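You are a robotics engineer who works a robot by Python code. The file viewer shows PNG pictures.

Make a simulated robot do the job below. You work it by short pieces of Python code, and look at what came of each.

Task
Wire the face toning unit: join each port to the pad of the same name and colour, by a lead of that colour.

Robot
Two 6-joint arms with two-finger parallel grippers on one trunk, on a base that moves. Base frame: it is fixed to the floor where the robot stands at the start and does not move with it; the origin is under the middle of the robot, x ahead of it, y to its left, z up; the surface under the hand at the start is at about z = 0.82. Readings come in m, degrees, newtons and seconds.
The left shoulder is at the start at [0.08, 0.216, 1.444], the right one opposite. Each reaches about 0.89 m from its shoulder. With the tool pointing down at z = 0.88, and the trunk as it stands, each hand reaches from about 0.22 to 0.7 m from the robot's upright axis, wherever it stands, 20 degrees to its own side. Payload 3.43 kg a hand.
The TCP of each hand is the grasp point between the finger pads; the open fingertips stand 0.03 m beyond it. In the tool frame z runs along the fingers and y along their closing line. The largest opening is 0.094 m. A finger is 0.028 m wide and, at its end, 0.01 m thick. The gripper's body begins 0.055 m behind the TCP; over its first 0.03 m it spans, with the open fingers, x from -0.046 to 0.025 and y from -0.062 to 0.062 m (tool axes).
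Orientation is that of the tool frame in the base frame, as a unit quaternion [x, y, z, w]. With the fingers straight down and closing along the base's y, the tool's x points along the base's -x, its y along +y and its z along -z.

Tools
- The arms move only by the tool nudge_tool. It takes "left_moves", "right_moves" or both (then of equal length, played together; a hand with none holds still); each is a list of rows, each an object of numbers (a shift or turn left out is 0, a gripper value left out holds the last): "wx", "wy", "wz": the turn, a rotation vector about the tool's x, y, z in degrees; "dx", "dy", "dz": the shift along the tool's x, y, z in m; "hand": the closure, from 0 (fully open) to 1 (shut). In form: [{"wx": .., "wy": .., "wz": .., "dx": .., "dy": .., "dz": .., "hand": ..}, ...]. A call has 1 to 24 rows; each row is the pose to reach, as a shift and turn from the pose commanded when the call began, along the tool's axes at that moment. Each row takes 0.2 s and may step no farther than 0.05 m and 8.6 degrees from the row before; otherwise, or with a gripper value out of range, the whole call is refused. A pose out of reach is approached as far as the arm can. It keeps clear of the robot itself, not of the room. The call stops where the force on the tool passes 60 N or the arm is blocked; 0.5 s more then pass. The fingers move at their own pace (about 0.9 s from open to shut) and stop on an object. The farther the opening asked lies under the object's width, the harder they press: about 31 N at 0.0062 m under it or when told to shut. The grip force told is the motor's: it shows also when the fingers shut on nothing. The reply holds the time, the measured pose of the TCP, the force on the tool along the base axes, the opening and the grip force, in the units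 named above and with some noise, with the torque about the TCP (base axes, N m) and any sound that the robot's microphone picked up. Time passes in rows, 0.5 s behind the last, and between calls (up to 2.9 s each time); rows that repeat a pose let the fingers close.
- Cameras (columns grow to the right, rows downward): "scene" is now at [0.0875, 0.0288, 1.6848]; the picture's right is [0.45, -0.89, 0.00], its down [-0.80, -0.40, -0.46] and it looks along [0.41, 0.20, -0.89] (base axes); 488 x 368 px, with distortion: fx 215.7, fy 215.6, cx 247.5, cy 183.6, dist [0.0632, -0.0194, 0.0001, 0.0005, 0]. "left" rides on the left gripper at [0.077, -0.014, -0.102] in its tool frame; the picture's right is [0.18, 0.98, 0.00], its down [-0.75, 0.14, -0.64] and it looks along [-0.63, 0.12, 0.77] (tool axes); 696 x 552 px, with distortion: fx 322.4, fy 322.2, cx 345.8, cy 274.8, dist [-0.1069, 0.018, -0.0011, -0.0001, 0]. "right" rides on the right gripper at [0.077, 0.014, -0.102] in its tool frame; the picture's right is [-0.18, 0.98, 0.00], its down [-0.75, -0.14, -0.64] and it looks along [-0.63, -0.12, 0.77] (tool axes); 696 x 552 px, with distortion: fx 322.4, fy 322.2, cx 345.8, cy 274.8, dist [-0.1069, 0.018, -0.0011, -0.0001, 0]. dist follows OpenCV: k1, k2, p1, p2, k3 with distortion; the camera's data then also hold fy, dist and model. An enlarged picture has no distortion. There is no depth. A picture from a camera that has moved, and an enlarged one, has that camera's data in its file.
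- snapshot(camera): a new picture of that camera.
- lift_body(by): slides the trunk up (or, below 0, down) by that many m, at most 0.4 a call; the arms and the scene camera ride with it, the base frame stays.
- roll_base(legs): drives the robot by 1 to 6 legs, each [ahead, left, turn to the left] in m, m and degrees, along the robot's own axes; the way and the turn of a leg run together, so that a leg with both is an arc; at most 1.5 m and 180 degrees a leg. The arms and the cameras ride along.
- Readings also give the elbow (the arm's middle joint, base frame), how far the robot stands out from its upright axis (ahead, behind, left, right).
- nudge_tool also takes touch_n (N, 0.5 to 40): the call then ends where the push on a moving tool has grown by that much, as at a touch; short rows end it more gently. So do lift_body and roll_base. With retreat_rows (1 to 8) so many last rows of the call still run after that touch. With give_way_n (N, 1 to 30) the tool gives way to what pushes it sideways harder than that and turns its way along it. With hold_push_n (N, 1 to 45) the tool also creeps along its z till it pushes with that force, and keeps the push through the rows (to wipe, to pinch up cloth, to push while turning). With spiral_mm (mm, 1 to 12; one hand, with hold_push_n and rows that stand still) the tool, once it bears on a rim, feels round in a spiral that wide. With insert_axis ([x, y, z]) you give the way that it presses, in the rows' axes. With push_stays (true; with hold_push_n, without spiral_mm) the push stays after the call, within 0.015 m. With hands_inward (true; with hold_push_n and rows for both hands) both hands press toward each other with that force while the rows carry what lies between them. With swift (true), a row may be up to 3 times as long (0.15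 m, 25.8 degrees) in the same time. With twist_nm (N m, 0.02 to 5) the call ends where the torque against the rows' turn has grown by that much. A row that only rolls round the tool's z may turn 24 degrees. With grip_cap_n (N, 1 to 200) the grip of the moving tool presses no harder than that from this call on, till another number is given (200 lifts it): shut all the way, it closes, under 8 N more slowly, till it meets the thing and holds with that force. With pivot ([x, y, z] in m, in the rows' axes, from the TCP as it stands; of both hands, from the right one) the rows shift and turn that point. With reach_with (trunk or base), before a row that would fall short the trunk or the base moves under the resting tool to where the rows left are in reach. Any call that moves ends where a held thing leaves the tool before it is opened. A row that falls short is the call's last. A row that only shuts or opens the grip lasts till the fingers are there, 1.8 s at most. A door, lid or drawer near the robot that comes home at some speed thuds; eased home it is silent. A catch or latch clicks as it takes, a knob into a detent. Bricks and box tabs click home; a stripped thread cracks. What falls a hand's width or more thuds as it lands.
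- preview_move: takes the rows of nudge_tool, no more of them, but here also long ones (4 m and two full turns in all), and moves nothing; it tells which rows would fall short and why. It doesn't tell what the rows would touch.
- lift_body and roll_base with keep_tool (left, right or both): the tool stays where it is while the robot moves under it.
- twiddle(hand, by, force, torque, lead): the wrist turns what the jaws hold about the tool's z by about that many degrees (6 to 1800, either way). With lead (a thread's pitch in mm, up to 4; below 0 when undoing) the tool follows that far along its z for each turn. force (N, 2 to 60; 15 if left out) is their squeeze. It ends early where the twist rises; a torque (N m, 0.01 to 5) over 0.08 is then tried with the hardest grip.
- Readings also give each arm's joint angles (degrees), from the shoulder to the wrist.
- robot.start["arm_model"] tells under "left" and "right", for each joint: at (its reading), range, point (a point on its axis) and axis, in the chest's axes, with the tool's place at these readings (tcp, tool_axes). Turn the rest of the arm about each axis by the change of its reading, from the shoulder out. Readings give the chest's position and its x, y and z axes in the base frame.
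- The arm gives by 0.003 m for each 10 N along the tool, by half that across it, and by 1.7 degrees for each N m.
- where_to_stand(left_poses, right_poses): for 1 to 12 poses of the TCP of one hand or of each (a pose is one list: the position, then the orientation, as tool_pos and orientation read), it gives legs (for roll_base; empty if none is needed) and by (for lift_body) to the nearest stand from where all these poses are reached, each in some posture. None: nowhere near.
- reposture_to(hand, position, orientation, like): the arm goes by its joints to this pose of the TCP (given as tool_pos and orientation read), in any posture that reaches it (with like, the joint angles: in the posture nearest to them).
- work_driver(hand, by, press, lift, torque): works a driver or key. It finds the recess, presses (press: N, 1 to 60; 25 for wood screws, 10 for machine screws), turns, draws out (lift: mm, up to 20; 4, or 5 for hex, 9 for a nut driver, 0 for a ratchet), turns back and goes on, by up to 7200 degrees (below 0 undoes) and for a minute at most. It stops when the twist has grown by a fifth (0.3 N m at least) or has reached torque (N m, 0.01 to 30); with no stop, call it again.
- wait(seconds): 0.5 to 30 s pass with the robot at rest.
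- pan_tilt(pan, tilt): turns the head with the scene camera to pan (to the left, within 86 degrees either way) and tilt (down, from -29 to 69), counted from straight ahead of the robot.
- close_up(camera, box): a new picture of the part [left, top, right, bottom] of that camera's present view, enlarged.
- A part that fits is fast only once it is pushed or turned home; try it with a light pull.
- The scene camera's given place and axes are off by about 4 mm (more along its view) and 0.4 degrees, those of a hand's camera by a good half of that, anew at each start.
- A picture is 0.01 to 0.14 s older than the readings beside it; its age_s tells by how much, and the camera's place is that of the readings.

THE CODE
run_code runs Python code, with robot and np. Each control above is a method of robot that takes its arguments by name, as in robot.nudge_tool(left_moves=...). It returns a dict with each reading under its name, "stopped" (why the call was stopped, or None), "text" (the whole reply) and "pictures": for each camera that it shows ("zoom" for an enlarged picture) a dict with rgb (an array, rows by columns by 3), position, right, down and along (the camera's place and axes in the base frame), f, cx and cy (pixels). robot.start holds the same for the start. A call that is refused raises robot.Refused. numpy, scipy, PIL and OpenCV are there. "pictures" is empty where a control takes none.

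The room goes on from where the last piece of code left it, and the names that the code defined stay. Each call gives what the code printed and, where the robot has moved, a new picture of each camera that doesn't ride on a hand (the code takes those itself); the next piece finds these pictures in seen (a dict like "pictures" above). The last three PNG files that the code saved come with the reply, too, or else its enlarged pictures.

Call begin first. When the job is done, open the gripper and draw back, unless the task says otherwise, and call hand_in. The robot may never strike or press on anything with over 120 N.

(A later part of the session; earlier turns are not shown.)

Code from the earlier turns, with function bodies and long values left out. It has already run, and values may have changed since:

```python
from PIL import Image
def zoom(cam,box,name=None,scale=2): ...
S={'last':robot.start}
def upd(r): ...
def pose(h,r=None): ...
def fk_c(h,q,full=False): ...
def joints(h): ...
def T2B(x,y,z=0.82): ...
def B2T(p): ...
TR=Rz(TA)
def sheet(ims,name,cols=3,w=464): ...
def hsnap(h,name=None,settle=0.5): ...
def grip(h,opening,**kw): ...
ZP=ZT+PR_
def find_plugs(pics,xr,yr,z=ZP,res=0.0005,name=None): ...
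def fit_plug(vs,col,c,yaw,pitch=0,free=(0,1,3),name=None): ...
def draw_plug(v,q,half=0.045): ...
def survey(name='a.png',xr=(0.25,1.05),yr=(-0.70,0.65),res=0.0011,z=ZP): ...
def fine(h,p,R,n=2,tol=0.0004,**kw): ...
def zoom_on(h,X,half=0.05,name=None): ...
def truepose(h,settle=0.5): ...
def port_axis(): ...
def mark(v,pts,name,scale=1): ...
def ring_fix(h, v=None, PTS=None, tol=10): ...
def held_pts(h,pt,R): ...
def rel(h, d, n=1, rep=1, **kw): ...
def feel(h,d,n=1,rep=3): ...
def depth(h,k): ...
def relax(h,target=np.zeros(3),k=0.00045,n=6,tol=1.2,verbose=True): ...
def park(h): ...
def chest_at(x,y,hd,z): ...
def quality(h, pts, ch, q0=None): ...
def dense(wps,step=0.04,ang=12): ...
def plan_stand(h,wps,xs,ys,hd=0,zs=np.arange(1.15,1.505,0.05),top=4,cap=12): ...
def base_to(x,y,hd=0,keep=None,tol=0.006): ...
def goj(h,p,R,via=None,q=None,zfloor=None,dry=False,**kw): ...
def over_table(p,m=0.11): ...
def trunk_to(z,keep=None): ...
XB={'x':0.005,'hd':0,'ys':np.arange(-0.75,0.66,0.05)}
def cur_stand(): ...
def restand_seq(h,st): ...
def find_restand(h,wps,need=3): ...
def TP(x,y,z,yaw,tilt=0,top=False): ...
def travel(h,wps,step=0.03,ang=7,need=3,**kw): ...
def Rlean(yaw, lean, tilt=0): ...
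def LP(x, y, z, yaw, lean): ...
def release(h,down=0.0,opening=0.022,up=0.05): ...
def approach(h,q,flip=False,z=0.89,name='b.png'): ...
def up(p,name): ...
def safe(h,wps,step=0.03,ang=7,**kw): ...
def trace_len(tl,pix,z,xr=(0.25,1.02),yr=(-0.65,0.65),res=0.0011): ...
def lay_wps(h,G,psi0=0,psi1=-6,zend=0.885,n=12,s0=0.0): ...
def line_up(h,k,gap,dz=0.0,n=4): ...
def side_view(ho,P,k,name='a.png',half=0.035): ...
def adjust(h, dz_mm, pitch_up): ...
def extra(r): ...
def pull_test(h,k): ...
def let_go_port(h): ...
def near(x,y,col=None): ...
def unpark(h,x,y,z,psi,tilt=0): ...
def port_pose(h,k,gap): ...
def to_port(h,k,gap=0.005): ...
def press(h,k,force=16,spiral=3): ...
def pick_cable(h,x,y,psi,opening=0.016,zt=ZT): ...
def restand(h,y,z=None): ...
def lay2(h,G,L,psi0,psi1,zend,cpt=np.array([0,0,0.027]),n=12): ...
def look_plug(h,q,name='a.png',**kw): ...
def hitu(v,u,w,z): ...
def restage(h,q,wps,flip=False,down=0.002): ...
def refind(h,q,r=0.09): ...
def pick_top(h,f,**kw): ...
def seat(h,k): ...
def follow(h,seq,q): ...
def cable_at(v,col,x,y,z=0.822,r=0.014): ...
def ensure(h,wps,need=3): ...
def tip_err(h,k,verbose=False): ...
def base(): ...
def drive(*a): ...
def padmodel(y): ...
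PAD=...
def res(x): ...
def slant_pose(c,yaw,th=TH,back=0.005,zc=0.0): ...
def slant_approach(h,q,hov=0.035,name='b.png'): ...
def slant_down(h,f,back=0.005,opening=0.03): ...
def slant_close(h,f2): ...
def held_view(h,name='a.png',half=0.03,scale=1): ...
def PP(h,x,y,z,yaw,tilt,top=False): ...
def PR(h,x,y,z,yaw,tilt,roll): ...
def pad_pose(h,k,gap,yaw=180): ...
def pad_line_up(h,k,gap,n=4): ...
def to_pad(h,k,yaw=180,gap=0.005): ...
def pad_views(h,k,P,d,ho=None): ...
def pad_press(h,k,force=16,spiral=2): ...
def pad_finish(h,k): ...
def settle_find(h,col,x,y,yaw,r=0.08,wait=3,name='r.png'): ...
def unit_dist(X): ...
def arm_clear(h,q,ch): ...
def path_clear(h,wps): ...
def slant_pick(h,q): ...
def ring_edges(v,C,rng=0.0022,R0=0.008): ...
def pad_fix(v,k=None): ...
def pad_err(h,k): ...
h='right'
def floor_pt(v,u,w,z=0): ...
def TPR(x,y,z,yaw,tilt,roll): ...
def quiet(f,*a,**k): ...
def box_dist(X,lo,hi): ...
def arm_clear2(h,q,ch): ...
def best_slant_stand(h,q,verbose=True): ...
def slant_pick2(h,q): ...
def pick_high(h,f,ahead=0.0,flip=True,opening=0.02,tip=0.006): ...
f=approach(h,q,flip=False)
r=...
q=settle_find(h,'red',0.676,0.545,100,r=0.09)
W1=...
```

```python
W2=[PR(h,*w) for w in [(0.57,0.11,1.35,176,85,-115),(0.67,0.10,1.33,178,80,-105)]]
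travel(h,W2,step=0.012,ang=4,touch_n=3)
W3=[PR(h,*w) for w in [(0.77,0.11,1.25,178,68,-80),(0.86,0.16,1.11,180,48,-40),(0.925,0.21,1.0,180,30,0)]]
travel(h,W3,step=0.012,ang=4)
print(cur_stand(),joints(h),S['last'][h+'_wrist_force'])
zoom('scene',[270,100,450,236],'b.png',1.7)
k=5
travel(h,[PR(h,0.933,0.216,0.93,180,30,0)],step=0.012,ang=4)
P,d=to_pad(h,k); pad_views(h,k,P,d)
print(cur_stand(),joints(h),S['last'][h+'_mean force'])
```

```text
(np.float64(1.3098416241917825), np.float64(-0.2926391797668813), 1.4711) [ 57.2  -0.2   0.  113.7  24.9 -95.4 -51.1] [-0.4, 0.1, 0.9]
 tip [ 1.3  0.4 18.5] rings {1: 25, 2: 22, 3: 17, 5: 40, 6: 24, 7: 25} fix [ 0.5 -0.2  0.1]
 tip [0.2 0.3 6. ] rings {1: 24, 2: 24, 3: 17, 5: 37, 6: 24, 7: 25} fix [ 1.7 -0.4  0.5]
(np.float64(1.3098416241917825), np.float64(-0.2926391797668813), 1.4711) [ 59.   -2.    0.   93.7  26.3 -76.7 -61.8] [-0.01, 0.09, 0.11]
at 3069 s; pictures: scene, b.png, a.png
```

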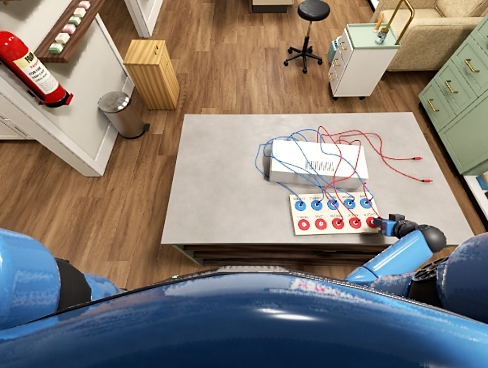

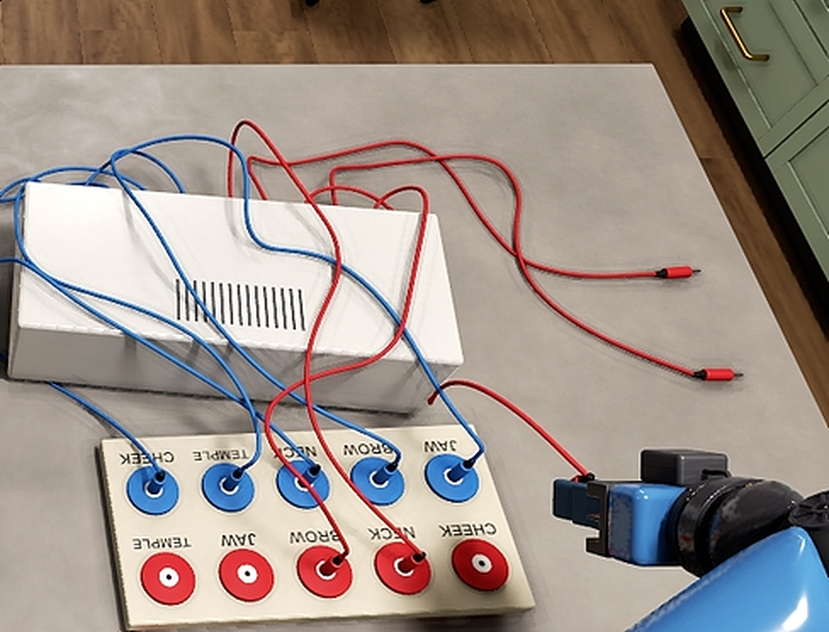

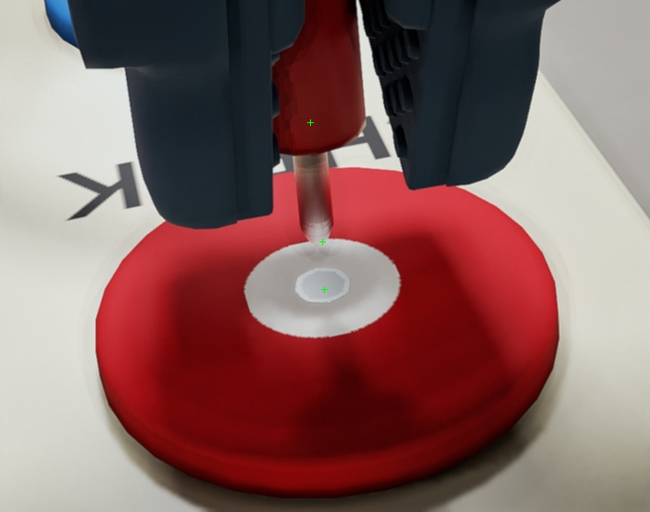

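```python
ok,P,d=pad_press(h,k); pad_views(h,k,P,d); assert ok
pad_finish(h,k)
travel(h,[TP(0.98,0.23,1.05,180,15)])
```

```text
['the right tool went since the first touch: [0.0008, 0.0002, -0.0063]', 'heard: snap', 'stops so far: 1', 'stopped in row 6 (right hand): it sank and bears again, or is held from two sides; the commanded pose is now the measured one'] [1.1, -2.9, 2.2]
depth [ -0.4   0.3 -13.8] {1: 21, 2: 11, 6: 24, 7: 24}
pull 3.7 N, depth 13.8 -> 13.9 []
at 3084 s; pictures: scene, a.png, b.png
```

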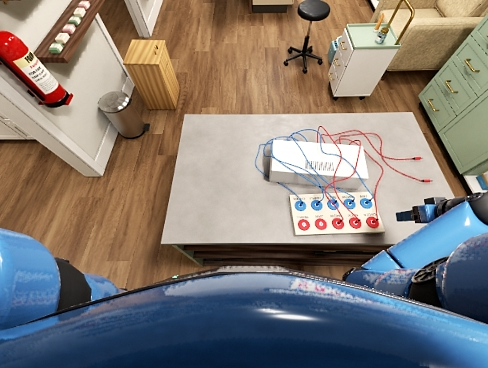

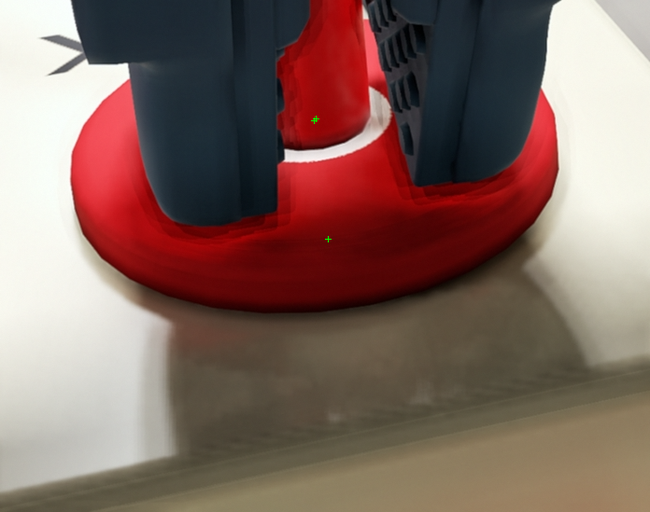

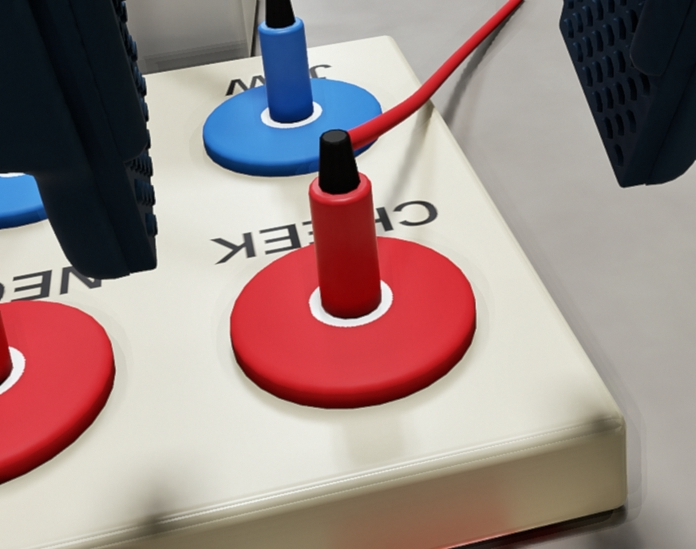

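```python
travel(h,[TP(0.92,0.40,1.08,215,10)])
xr,yr=(0.38,0.98),(0.0,0.62)
tl=survey('a.png',xr,yr,0.0007)
PLG=find_plugs(tl,xr,yr,res=0.0007)
for o in PLG: print(o)
print(cur_stand(),joints(h))
```

```text
restand y -0.35 z 1.50 margin 9 for 1 of 1 wps
base [  1.32    -0.3539 180.    ]
{'col': 'red', 'c': array([0.7318, 0.5212, 0.8257]), 'yaw': np.float64(93.46022702201046)}
{'col': 'red', 'c': array([0.6078, 0.5253, 0.8257]), 'yaw': np.float64(99.15235431784023)}
{'col': 'red', 'c': array([0.5874, 0.3617, 0.8257]), 'yaw': np.float64(-161.835427867916)}
(np.float64(1.319931260804322), np.float64(-0.3539489606588964), 1.4987) [ 62.6  52.4   0.   40.1   9.8 -94.1 -97. ]
at 3089 s; pictures: scene, a.png
```

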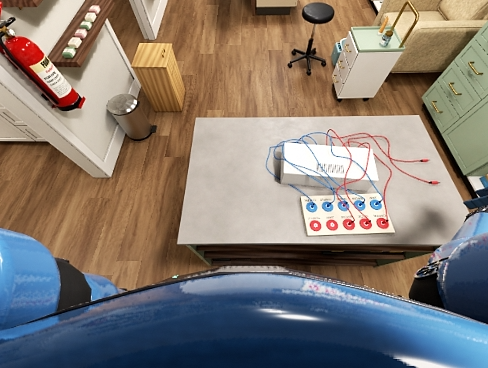

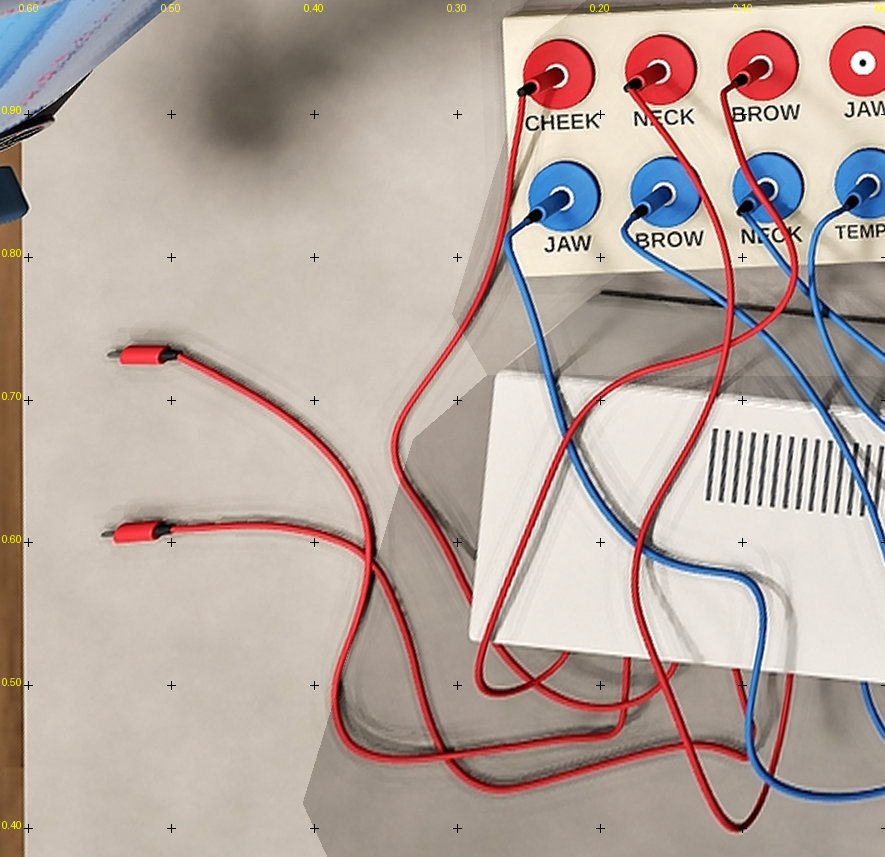

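```python
q=dict(col='red',c=np.array([0.729,0.517,ZP]),yaw=89.)
travel(h,[TP(0.80,0.46,1.04,260,0)])
slant_pick2(h,q)
```

```text
restand y -0.25 z 1.50 margin 11 for 1 of 2 wps
base [  1.3146  -0.254  180.    ]
restand y -0.20 z 1.50 margin 15 for 1 of 1 wps
base [  1.3155  -0.1967 179.9   ]
y -0.05 z 1.325 m 27 unit 0.045 cables 0.002 [ 16.  32.   0.  47. -62. -72. -88.]
y -0.00 z 1.350 m 24 unit 0.052 cables 0.002 [ 11.  32.   0.  44. -62. -74. -82.]
y -0.00 z 1.325 m 28 unit 0.050 cables 0.002 [ 11.  29.   0.  52. -61. -77. -88.]
restand y -0.15 z 1.40 margin 11 for 1 of 1 wps
base [  1.3118  -0.1525 179.7   ]
base [  1.3132  -0.0457 180.3   ]
(np.float64(1.313286139802175), np.float64(-0.04584064793938088), 1.3278) [  16.5   29.4    0.    70.4  -57.4  -81.9 -106.4]
clear 0.046
plug red [0.7268 0.517  0.8257] yaw 89.4 pitch 0.0 n 63 err 0.18
plug red [0.7277 0.517  0.8257] yaw 89.3 pitch 0.0 n 63 err 0.17
touch True corner z 0.8209 F [-0.2, 0.22, 1.35] M [0.02, 0.0, -0.01]
plug in hand [-0.0079  0.0004  0.0308] ahead of corner 3.8 mm
fit 63 0.17
in hand [-0.0065  0.0013  0.0309] [ 0.4982 -0.0026  0.8671] ahead of corner 4.5 mm
open 0.0103 F [-0.05, -0.59, 0.49]
at 3119 s; pictures: scene, b.png
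```

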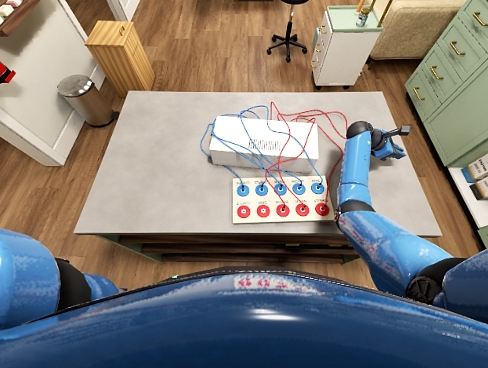

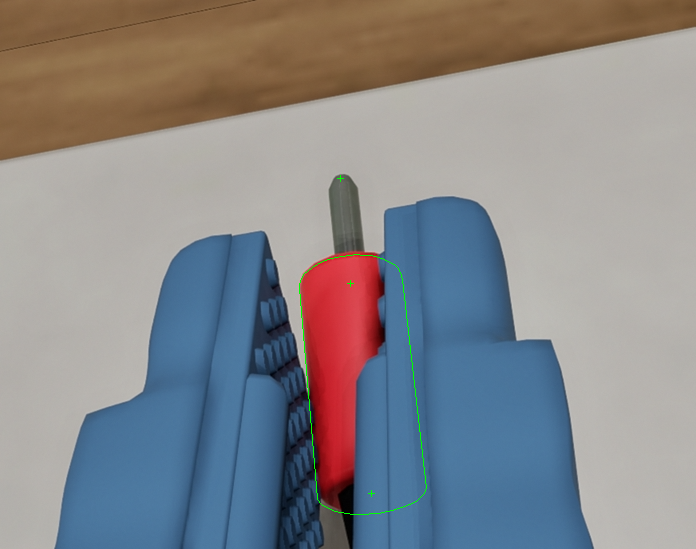

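```python
W1=[PR(h,*w) for w in [(0.68,0.47,1.03,100,62,-180),(0.56,0.38,1.14,135,72,-180),(0.48,0.26,1.23,160,80,-160),(0.49,0.15,1.30,172,85,-130)]]
travel(h,W1,step=0.012,ang=4)
print(cur_stand(),joints(h),S['last'][h+'_wrist_force'])
print(restand(h,-0.32,1.47))
print(cur_stand(),joints(h),S['last'][h+'_wrist_force'])
zoom('scene',[260,70,460,220],'a.png',1.7)
```

```text
(np.float64(1.313286139802175), np.float64(-0.04584064793938088), 1.3276) [  -5.2   45.6    0.    96.   -16.1  -57.9 -119.8] [-0.6, -0.3, 0.1]
base [  1.3173  -0.3142 180.3   ]
True
(np.float64(1.317344793879198), np.float64(-0.3141164338893675), 1.4702) [  23.6   39.5    0.    77.7   26.6  -35.4 -153.4] [-0.2, 0.6, 0.0]
at 3140 s; pictures: scene, a.png
```

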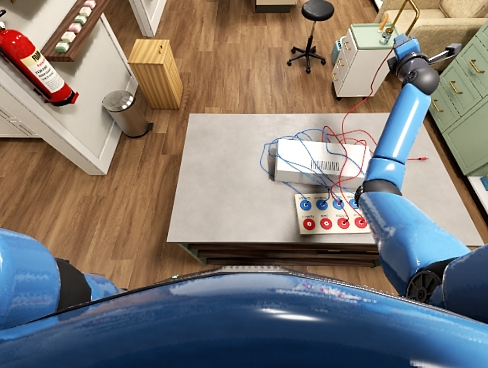

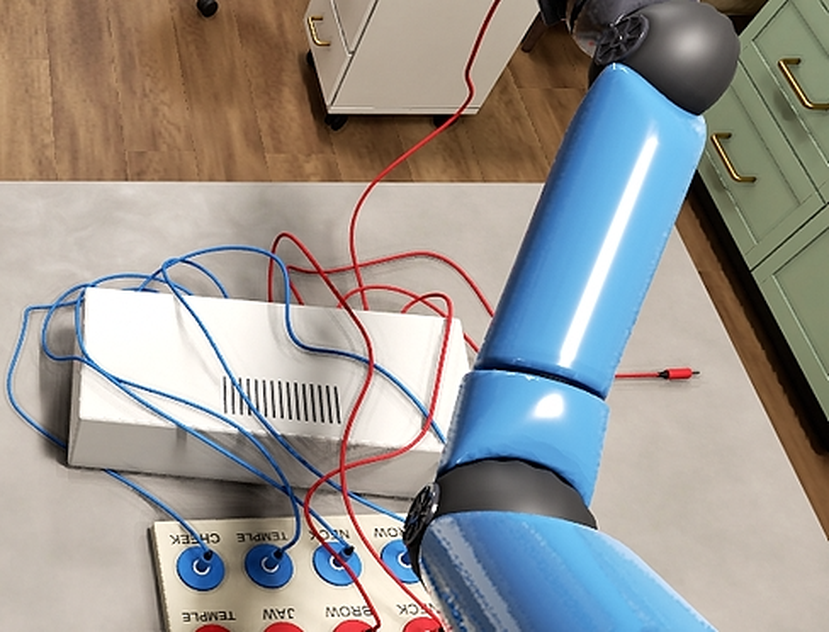

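```python
W2=[PR(h,*w) for w in [(0.58,0.12,1.32,176,85,-115),(0.68,0.08,1.28,178,78,-100)]]
travel(h,W2,step=0.012,ang=4,touch_n=3)
W3=[PR(h,*w) for w in [(0.77,0.04,1.20,178,65,-75),(0.85,-0.01,1.09,180,46,-38)]]
travel(h,W3,step=0.012,ang=4)
print(cur_stand(),joints(h),S['last'][h+'_wrist_force'])
zoom('scene',[260,100,440,236],'b.png',1.7)
```

```text
restand y -0.55 z 1.47 margin 24 for 2 of 2 wps
base [  1.3112  -0.5587 180.6   ]
(np.float64(1.3111100748534625), np.float64(-0.558664462461814), 1.4699) [ 58.6  11.1   0.  109.   37.6 -91.3 -85.4] [-0.5, 0.2, -0.3]
at 3159 s; pictures: scene, b.png
```

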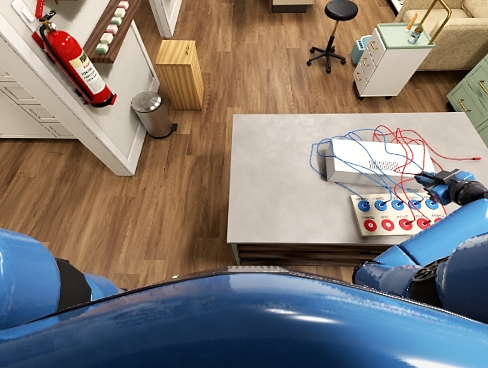

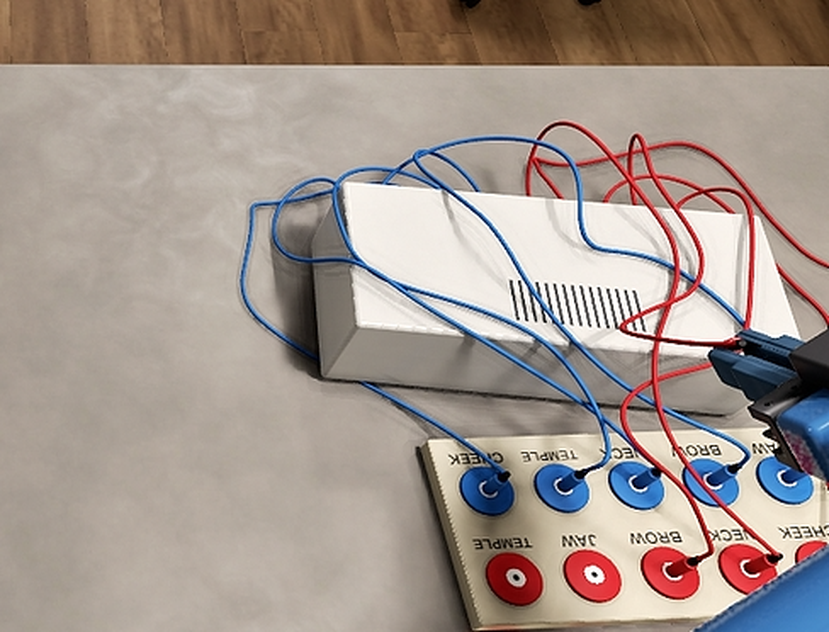

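```python
travel(h,[PR(h,0.90,-0.04,1.02,180,33,-8)],step=0.012,ang=4)
print(S['last'][h+'_wrist_force'])
k=9
travel(h,[PR(h,0.935,-0.06,0.97,180,30,0),PR(h,0.9435,-0.0635,0.92,180,30,0)],step=0.012,ang=4,touch_n=3)
zoom('scene',[260,100,440,236],'b.png',1.7)
P,d=to_pad(h,k); pad_views(h,k,P,d)
print(cur_stand(),joints(h),S['last'][h+'_mean force'])
```

```text
[-0.2, -0.3, 0.5]
 tip [-0.3  2.  17.5] rings {1: 14, 2: 17, 6: 18, 7: 23, 8: 40, 9: 40} fix [ 0.3 -0.2  0.7]
 tip [-0.4 -0.1  4.9] rings {2: 14, 6: 25, 7: 24, 8: 37, 9: 37} fix [ 0.4 -0.3  0.2]
(np.float64(1.3111100748534625), np.float64(-0.558664462461814), 1.4699) [ 59.2  -4.7   0.   96.6  25.8 -77.  -61.4] [0.24, -0.13, 0.33]
at 3171 s; pictures: scene, b.png, a.png
```

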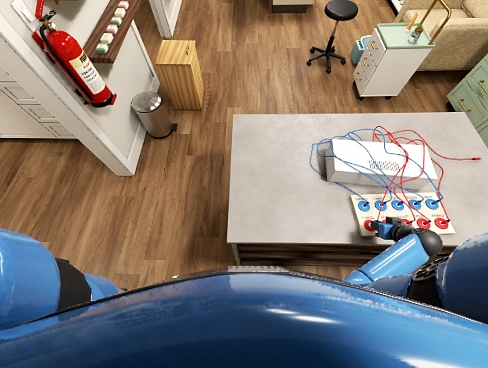

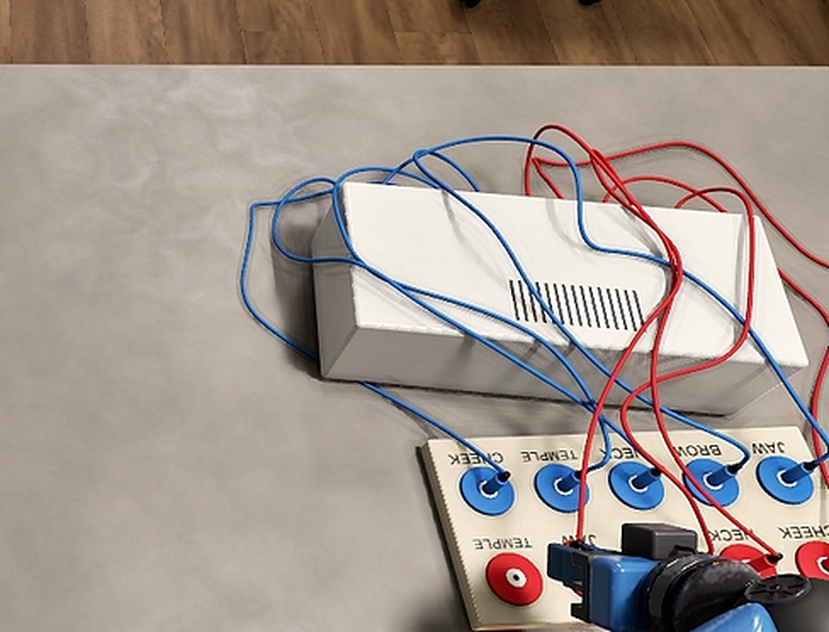

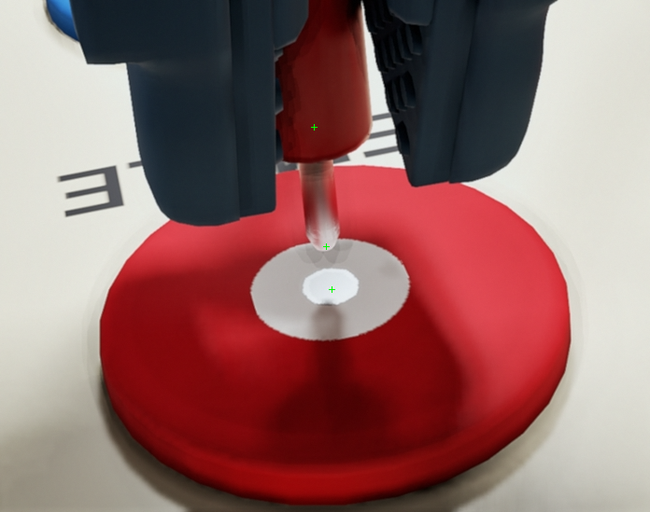

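```python
ok,P,d=pad_press(h,k); pad_views(h,k,P,d); assert ok
pad_finish(h,k)
travel(h,[TP(0.98,-0.04,1.05,180,15)])
```

```text
['the right tool went since the first touch: [0.0005, 0.0001, -0.0069]', 'heard: snap', 'stops so far: 1', 'stopped in row 6 (right hand): it sank and bears again, or is held from two sides; the commanded pose is now the measured one'] [2.1, -1.8, 3.1]
depth [ -0.2   0.1 -14. ] {1: 11, 2: 13, 6: 20, 7: 24, 8: 32}
pull 4.0 N, depth 13.9 -> 14.1 []
at 3195 s; pictures: scene, a.png, b.png
```

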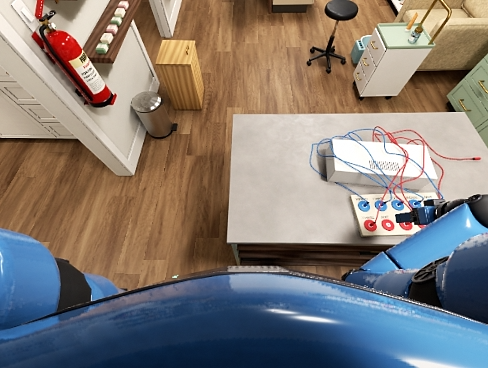

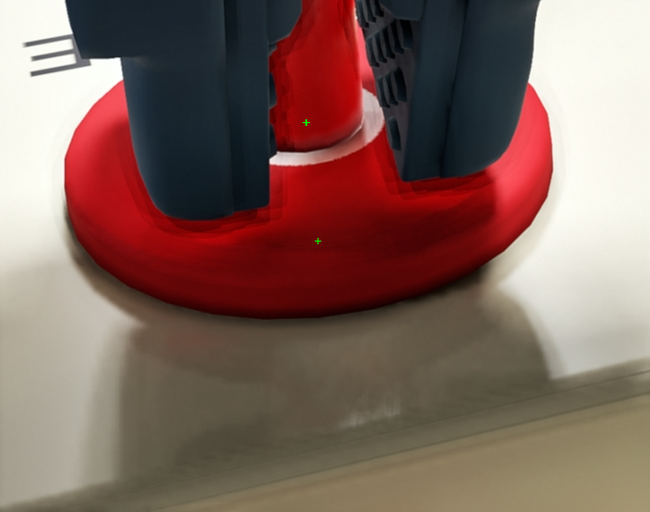

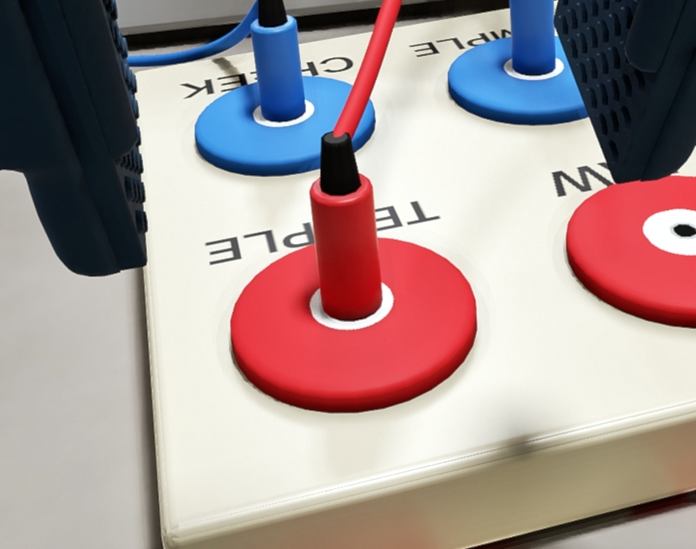

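```python
travel(h,[TP(0.92,0.15,1.10,195,10),TP(0.85,0.38,1.08,230,5),TP(0.72,0.47,1.03,270,0)])
v=hsnap(h); F=[o for o in find_plugs([v],(0.52,0.70),(0.44,0.60)) if o['col']=='red']; print(F)
q=dict(col='red',c=np.array([0.605,0.522,ZP]),yaw=95.)
if F: q=min(F,key=lambda o:np.hypot(o['c'][0]-0.605,o['c'][1]-0.522))
assert abs(q['yaw']-95)<25
best_slant_stand(h,q)
print(cur_stand(),joints(h))
```

```text
restand y -0.60 z 1.50 margin 8 for 1 of 3 wps
base [  1.3151  -0.5977 179.6   ]
restand y -0.50 z 1.50 margin 3 for 1 of 3 wps
base [  1.3193  -0.5025 179.9   ]
restand y -0.40 z 1.50 margin 13 for 1 of 3 wps
base [  1.3119  -0.3968 180.1   ]
restand y -0.30 z 1.50 margin 11 for 1 of 2 wps
base [  1.3176  -0.3011 179.7   ]
restand y -0.20 z 1.50 margin 9 for 1 of 2 wps
base [  1.3154  -0.2025 180.3   ]
restand y -0.05 z 1.50 margin 12 for 1 of 1 wps
base [  1.3082  -0.0542 180.    ]
[{'col': 'red', 'c': array([0.6055, 0.5209, 0.8257]), 'yaw': np.float64(93.11134311219405)}]
y 0.05 z 1.175 m 21 unit 0.045 cables 0.001 [  5.  50.   0.  41. -60. -84. -96.]
y 0.10 z 1.175 m 18 unit 0.045 cables 0.002 [  0.  50.   0.  43. -60. -88. -94.]
y 0.05 z 1.150 m 21 unit 0.045 cables -0.003 [   5.   50.    0.   47.  -59.  -86. -100.]
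(np.float64(1.3082517780288545), np.float64(-0.05438846646432214), 1.4993) [  30.5   43.5    0.    48.5    0.1  -92.2 -120.6]
at 3221 s; pictures: scene
```

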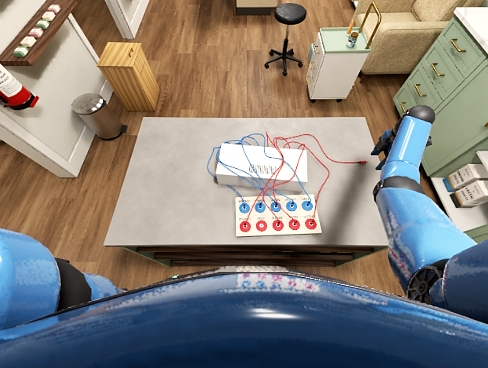

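```python
p,R=slant_pose(q['c'],q['yaw'])
for y,z in [(0.05,1.175),(0.10,1.175),(0.10,1.2)]:
    ch=chest_at(XB['x'],y,180,z); m,qq=quality(h,dense([(p+[0,0,0.1],R),(p,R)])[::-1],ch)
    c,C=ch; _,_,pts,_=fk_c(h,qq,True); print(y,z,round(m),'elbow',B2T(c+C@pts[3]),'wrist',B2T(c+C@pts[5]))
```

```text
0.05 1.175 22 elbow [0.934  0.2921 0.972 ] wrist [0.6163 0.3198 0.9498]
0.1 1.175 18 elbow [0.9355 0.3177 0.9682] wrist [0.6163 0.3198 0.9498]
0.1 1.2 18 elbow [0.9324 0.3178 0.9977] wrist [0.6163 0.3198 0.9499]
at 3221 s; pictures: none, as the robot has not moved
```

```python
grip(h,0.06)
print(restand(h,0.10,1.45))
travel(h,[(p+[0,0,0.16],R)])
assert restand(h,0.11,1.205)
print(cur_stand(),joints(h))
cl=path_clear(h,[(p,R)]); print('clear %.3f'%cl); assert cl>0.008
safe(h,[(p+[0,0,0.035],R)],step=0.015)
f=look_plug(h,q,'b.png')
f2,zc=slant_down(h,f); assert zc<0.8222,'corner too high'
slant_close(h,f2)
safe(h,[(pose(h)[0]+[0,0,0.06],None)],step=0.012)
held_view(h,'b.png')
```

```text
base [  1.3193   0.1028 180.    ]
True
restand y 0.05 z 1.35 margin 19 for 1 of 1 wps
base [  1.3157   0.0494 179.9   ]
base [  1.3157   0.1113 180.1   ]
(np.float64(1.3156341037700783), np.float64(0.11132921897284077), 1.2026) [  -0.2   53.     0.    60.8  -61.1  -99.4 -111.9]
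clear 0.045
plug red [0.6041 0.5227 0.8257] yaw 94.1 pitch 0.0 n 63 err 0.21
plug red [0.6039 0.5224 0.8257] yaw 95.2 pitch 0.0 n 63 err 0.26
touch True corner z 0.8206 F [0.59, 0.47, 0.94] M [0.08, -0.03, -0.03]
plug in hand [-0.0073 -0.0002  0.0312] ahead of corner 4.4 mm
fit 62 0.19
in hand [-0.0064  0.0009  0.0311] [0.5012 0.0233 0.865 ] ahead of corner 4.8 mm
open 0.0106 F [0.3, -0.09, 0.91]
at 3251 s; pictures: scene, b.png
```

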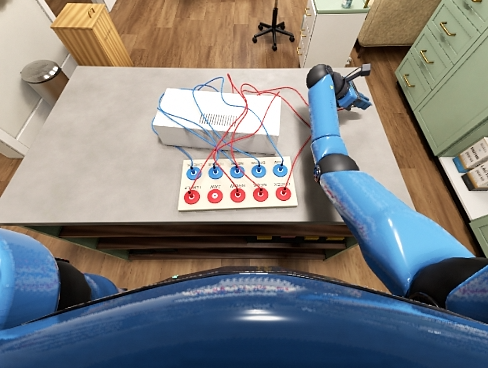

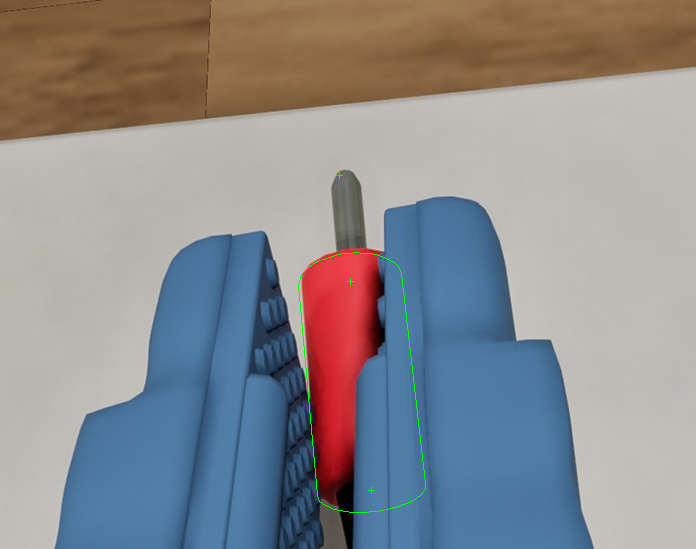

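```python
W1=[PR(h,*w) for w in [(0.60,0.47,1.03,108,62,-180),(0.53,0.36,1.13,135,72,-180),(0.46,0.21,1.22,160,80,-160),(0.47,0.09,1.29,172,85,-130)]]
travel(h,W1[:1],step=0.012,ang=4)
print(restand(h,0.0,1.38))
travel(h,W1[1:],step=0.012,ang=4)
print(cur_stand(),joints(h),S['last'][h+'_wrist_force'])
print(restand(h,-0.35,1.47))
print(cur_stand(),joints(h),S['last'][h+'_wrist_force'])
zoom('scene',[260,70,460,220],'a.png',1.7)
```

```text
base [  1.3137  -0.0077 179.7   ]
True
(np.float64(1.3136542518236094), np.float64(-0.007681579639176291), 1.3802) [ -15.7   44.     0.    84.5  -31.6  -48.6 -105.6] [0.3, -0.1, 0.0]
base [  1.3173  -0.3432 180.1   ]
True
(np.float64(1.3173404703103342), np.float64(-0.3433330384372398), 1.4699) [  20.2   40.3    0.    73.8   23.7  -31.4 -151.6] [0.3, -0.2, 0.1]
at 3279 s; pictures: scene, a.png
```

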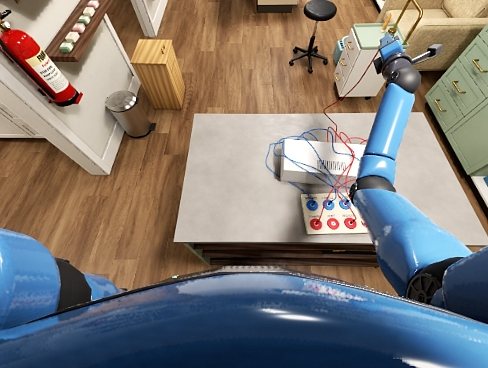

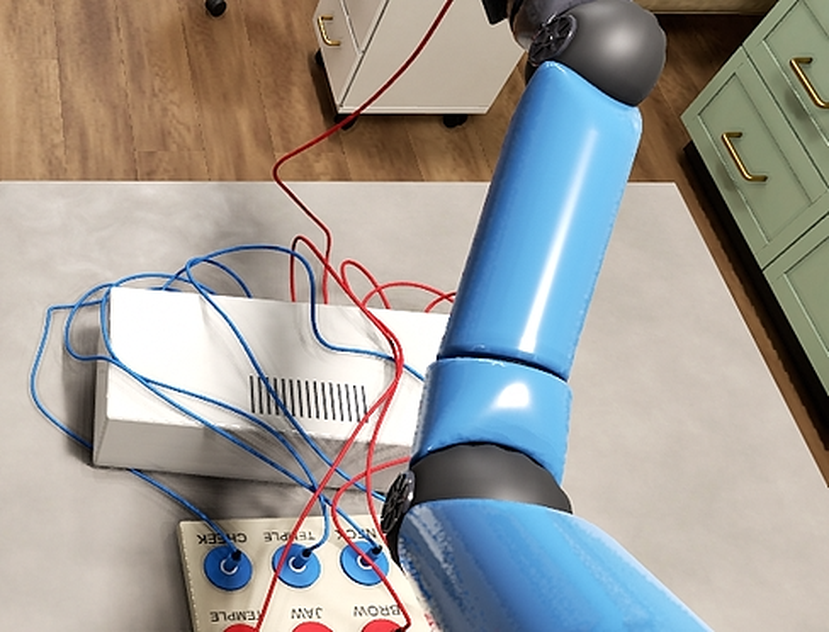

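```python
W2=[PR(h,*w) for w in [(0.57,0.09,1.32,176,85,-115),(0.68,0.07,1.28,178,78,-100)]]
travel(h,W2,step=0.012,ang=4,touch_n=3)
W3=[PR(h,*w) for w in [(0.77,0.05,1.20,178,65,-75),(0.85,0.03,1.10,180,46,-38),(0.91,0.01,1.03,180,33,-8)]]
travel(h,W3,step=0.012,ang=4)
print(cur_stand(),joints(h),S['last'][h+'_wrist_force'])
zoom('scene',[280,100,460,236],'b.png',1.7)
```

```text
restand y -0.55 z 1.50 margin 22 for 3 of 3 wps
base [  1.3137  -0.552  179.9   ]
(np.float64(1.3137284042228634), np.float64(-0.5520278706170993), 1.498) [ 61.1   7.5   0.  103.4  28.7 -92.8 -62.8] [-0.4, 0.3, -0.1]
at 3301 s; pictures: scene, b.png
```

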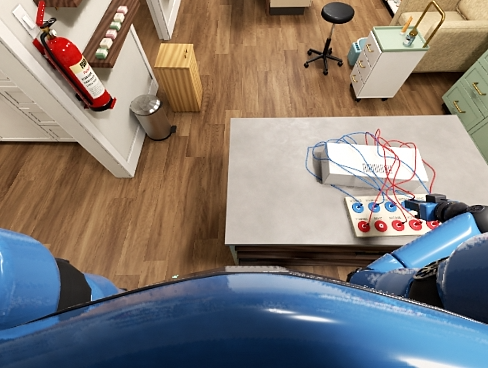

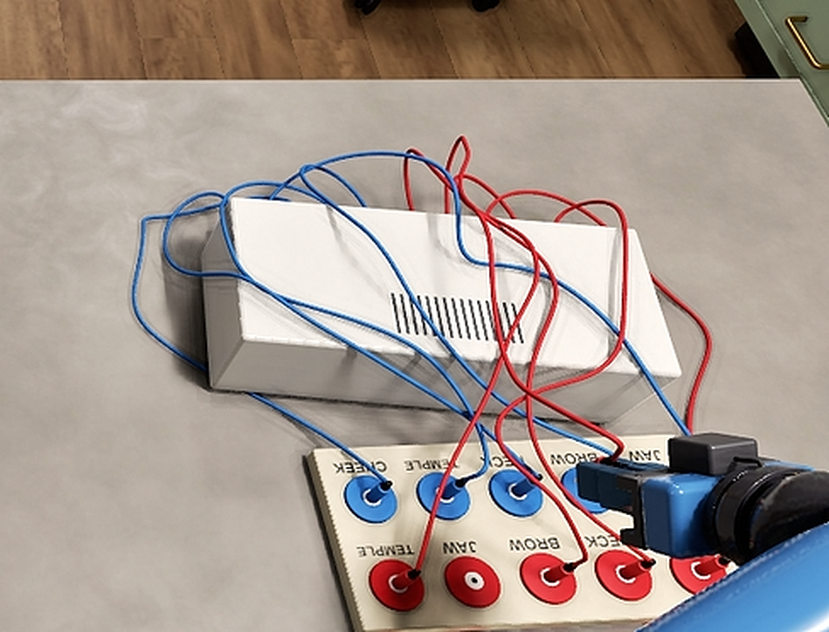

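```python
k=8
travel(h,[PR(h,0.941,0.006,0.97,180,30,0),PR(h,0.941,0.006,0.92,180,30,0)],step=0.012,ang=4,touch_n=3)
P,d=to_pad(h,k); pad_views(h,k,P,d)
print(cur_stand(),joints(h),S['last'][h+'_mean force'])
```

```text
tip [ 0.7  0.3 16.2] rings {2: 11, 4: 18, 5: 26, 6: 24, 7: 24, 8: 40, 9: 24} fix [ 0.2  0.3 -0.5]
 tip [-0.3 -0.6  5.8] rings {1: 11, 4: 16, 5: 21, 6: 25, 7: 24, 8: 37, 9: 24} fix [ 0.9 -0.8 -0. ]
 tip [0.9 0.7 4.8] rings {4: 24, 5: 25, 6: 25, 7: 25, 8: 36, 9: 24} fix [ 0.1  0.2 -0.1]
 tip [-0.3 -0.5  4.3] rings {1: 11, 4: 15, 5: 13, 6: 17, 7: 25, 8: 37, 9: 24} fix [-0.4 -0.3  0.9]
(np.float64(1.3137284042228634), np.float64(-0.5520278706170993), 1.498) [ 63.2   4.6   0.   81.1  27.8 -73.4 -68.4] [-0.07, 0.05, -0.37]
at 3312 s; pictures: scene, a.png
```

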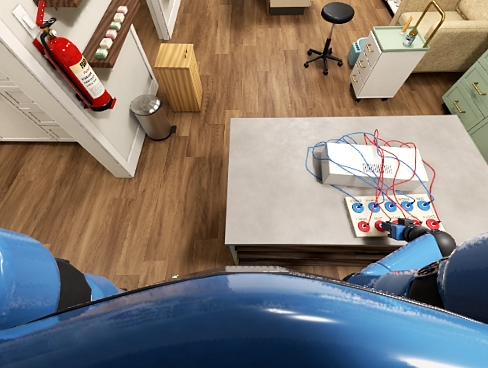

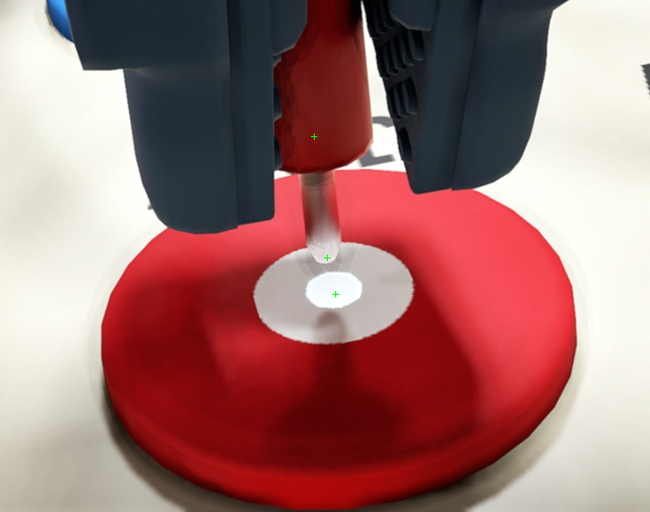

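```python
rel(h,TR@np.array([0.0002,0.0005,0.0]),rep=0); upd(robot.wait(seconds=0.8)); print((pad_err(h,k)[0]*1000).round(1))
ok,P,d=pad_press(h,k); pad_views(h,k,P,d); assert ok
pad_finish(h,k)
travel(h,[TP(0.99,0.02,1.03,180,20)])
```

```text
[0.6 1.1 4.5]
['the right tool went since the first touch: [0.0008, 0.0006, -0.0063]', 'heard: snap', 'stops so far: 1', 'stopped in row 6 (right hand): it sank and bears again, or is held from two sides; the commanded pose is now the measured one'] [1.5, -0.6, 3.1]
depth [ -0.4   0.2 -13.4] {4: 14, 5: 23, 6: 25, 7: 25, 9: 23}
pull 1.9 N, depth 13.4 -> 13.4 []
at 3328 s; pictures: scene, a.png, b.png
```

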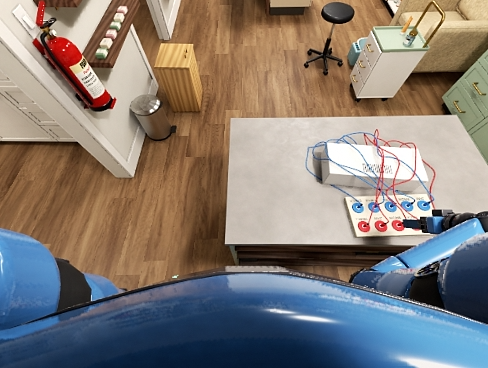

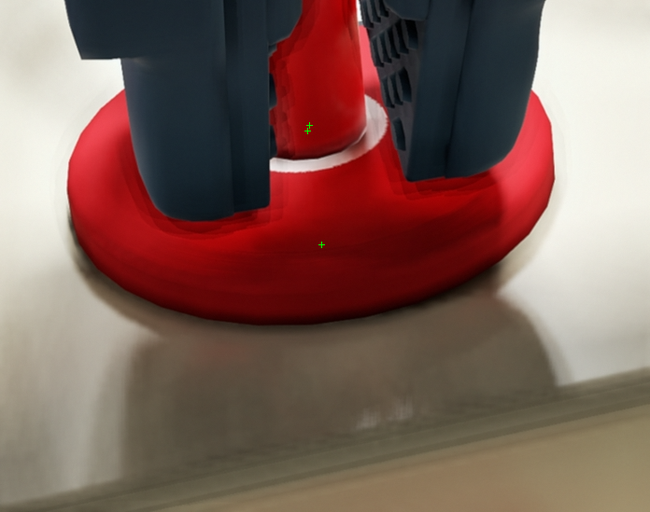

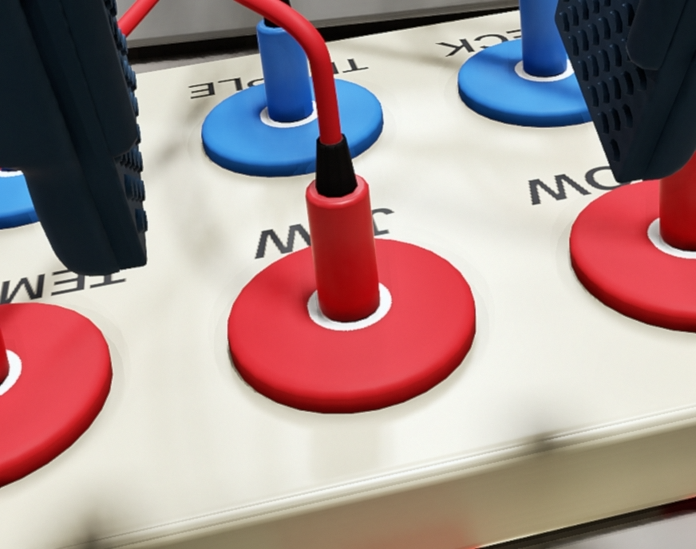

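```python
grip(h,0.094)
travel(h,[TP(0.985,0.07,1.0,180,10)])
v=hsnap(h); Image.fromarray(np.asarray(v['rgb']).astype(np.uint8)[::-1,::-1]).resize((1044,828),Image.LANCZOS).save('a.png')
ims=[]
for k in [4,3,2,1,0,9,8,7,6,5]:
    z=zoom_on(h,PAD[k]+[0,0,0.015],half=0.035); ims.append(np.asarray(z['rgb']).astype(np.uint8)[::-1,::-1])
sheet(ims,'b.png',cols=5,w=300)
```

```text
at 3330 s; pictures: scene, a.png, b.png
```

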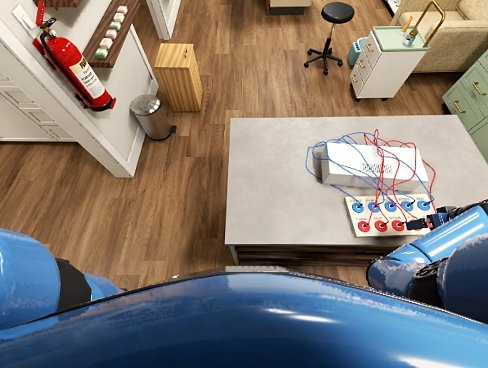

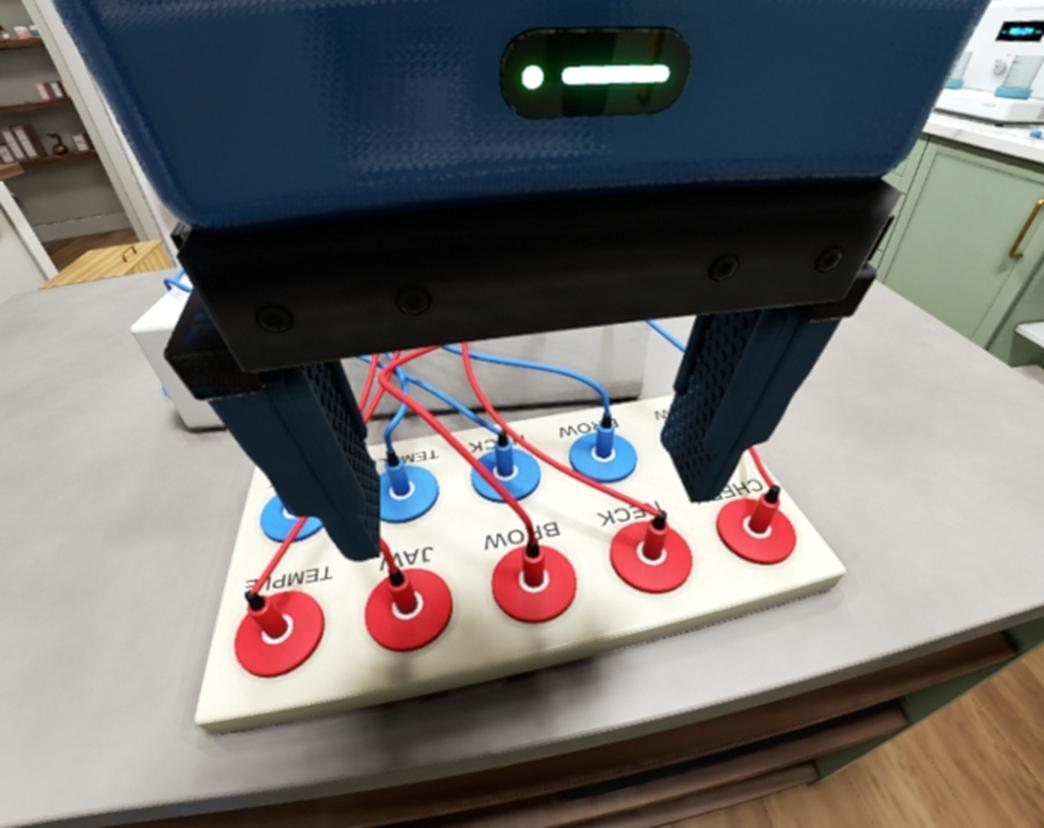

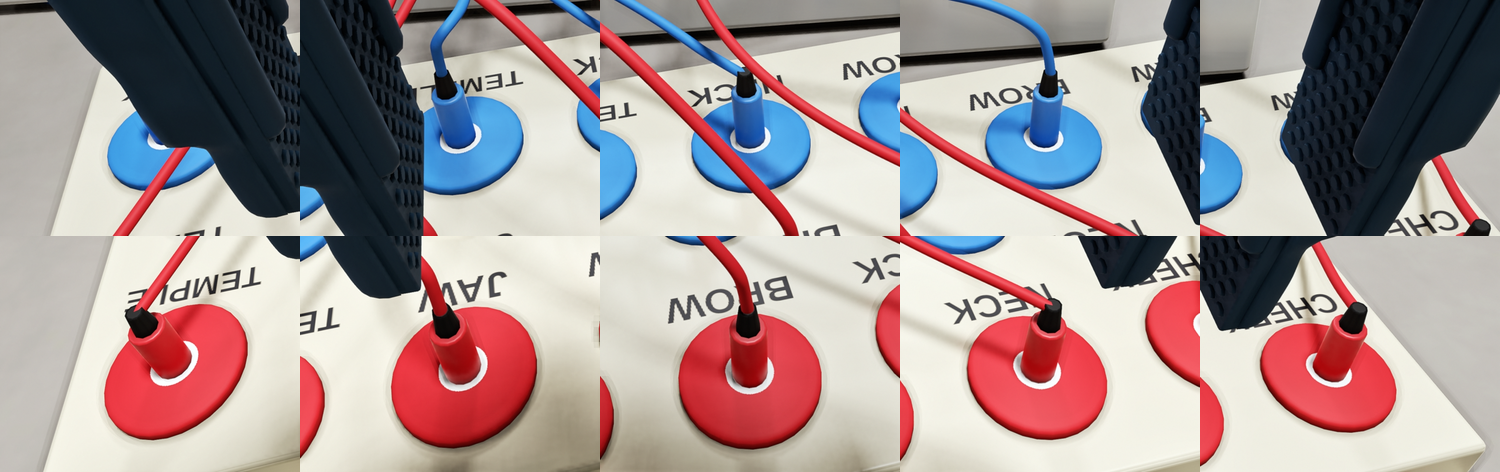

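```python
grip(h,0.01); upd(robot.wait(seconds=1.0))
ims=[]
for k in [4,0]:
    z=zoom_on(h,PAD[k]+[0,0,0.015],half=0.035); ims.append(np.asarray(z['rgb']).astype(np.uint8)[::-1,::-1])
sheet(ims,'b.png',cols=2,w=450)
grip(h,0.094)
travel(h,[TP(0.95,0.07,1.12,180,15),TPR(0.80,0.10,1.17,180,30,60),TPR(0.68,0.11,1.16,180,40,120),TPR(0.575,0.12,1.12,180,45,180)])
upd(robot.wait(seconds=0.8))
z=zoom_on(h,T2B(0.56,0.117,0.86),half=0.11); Image.fromarray(np.asarray(z['rgb']).astype(np.uint8)).resize((1044,828),Image.LANCZOS).save('a.png')
print(cur_stand(),joints(h))
```

```text
restand y -0.60 z 1.50 margin 5 for 3 of 4 wps
base [  1.3098  -0.5979 180.1   ]
restand y -0.45 z 1.45 margin 28 for 1 of 1 wps
base [  1.3202  -0.452  179.9   ]
(np.float64(1.3201874918922785), np.float64(-0.45196928684499704), 1.4512) [ 34.2  52.2   0.   45.6  26.8 -61.1 140.5]
at 3350 s; pictures: scene, b.png, a.png
```

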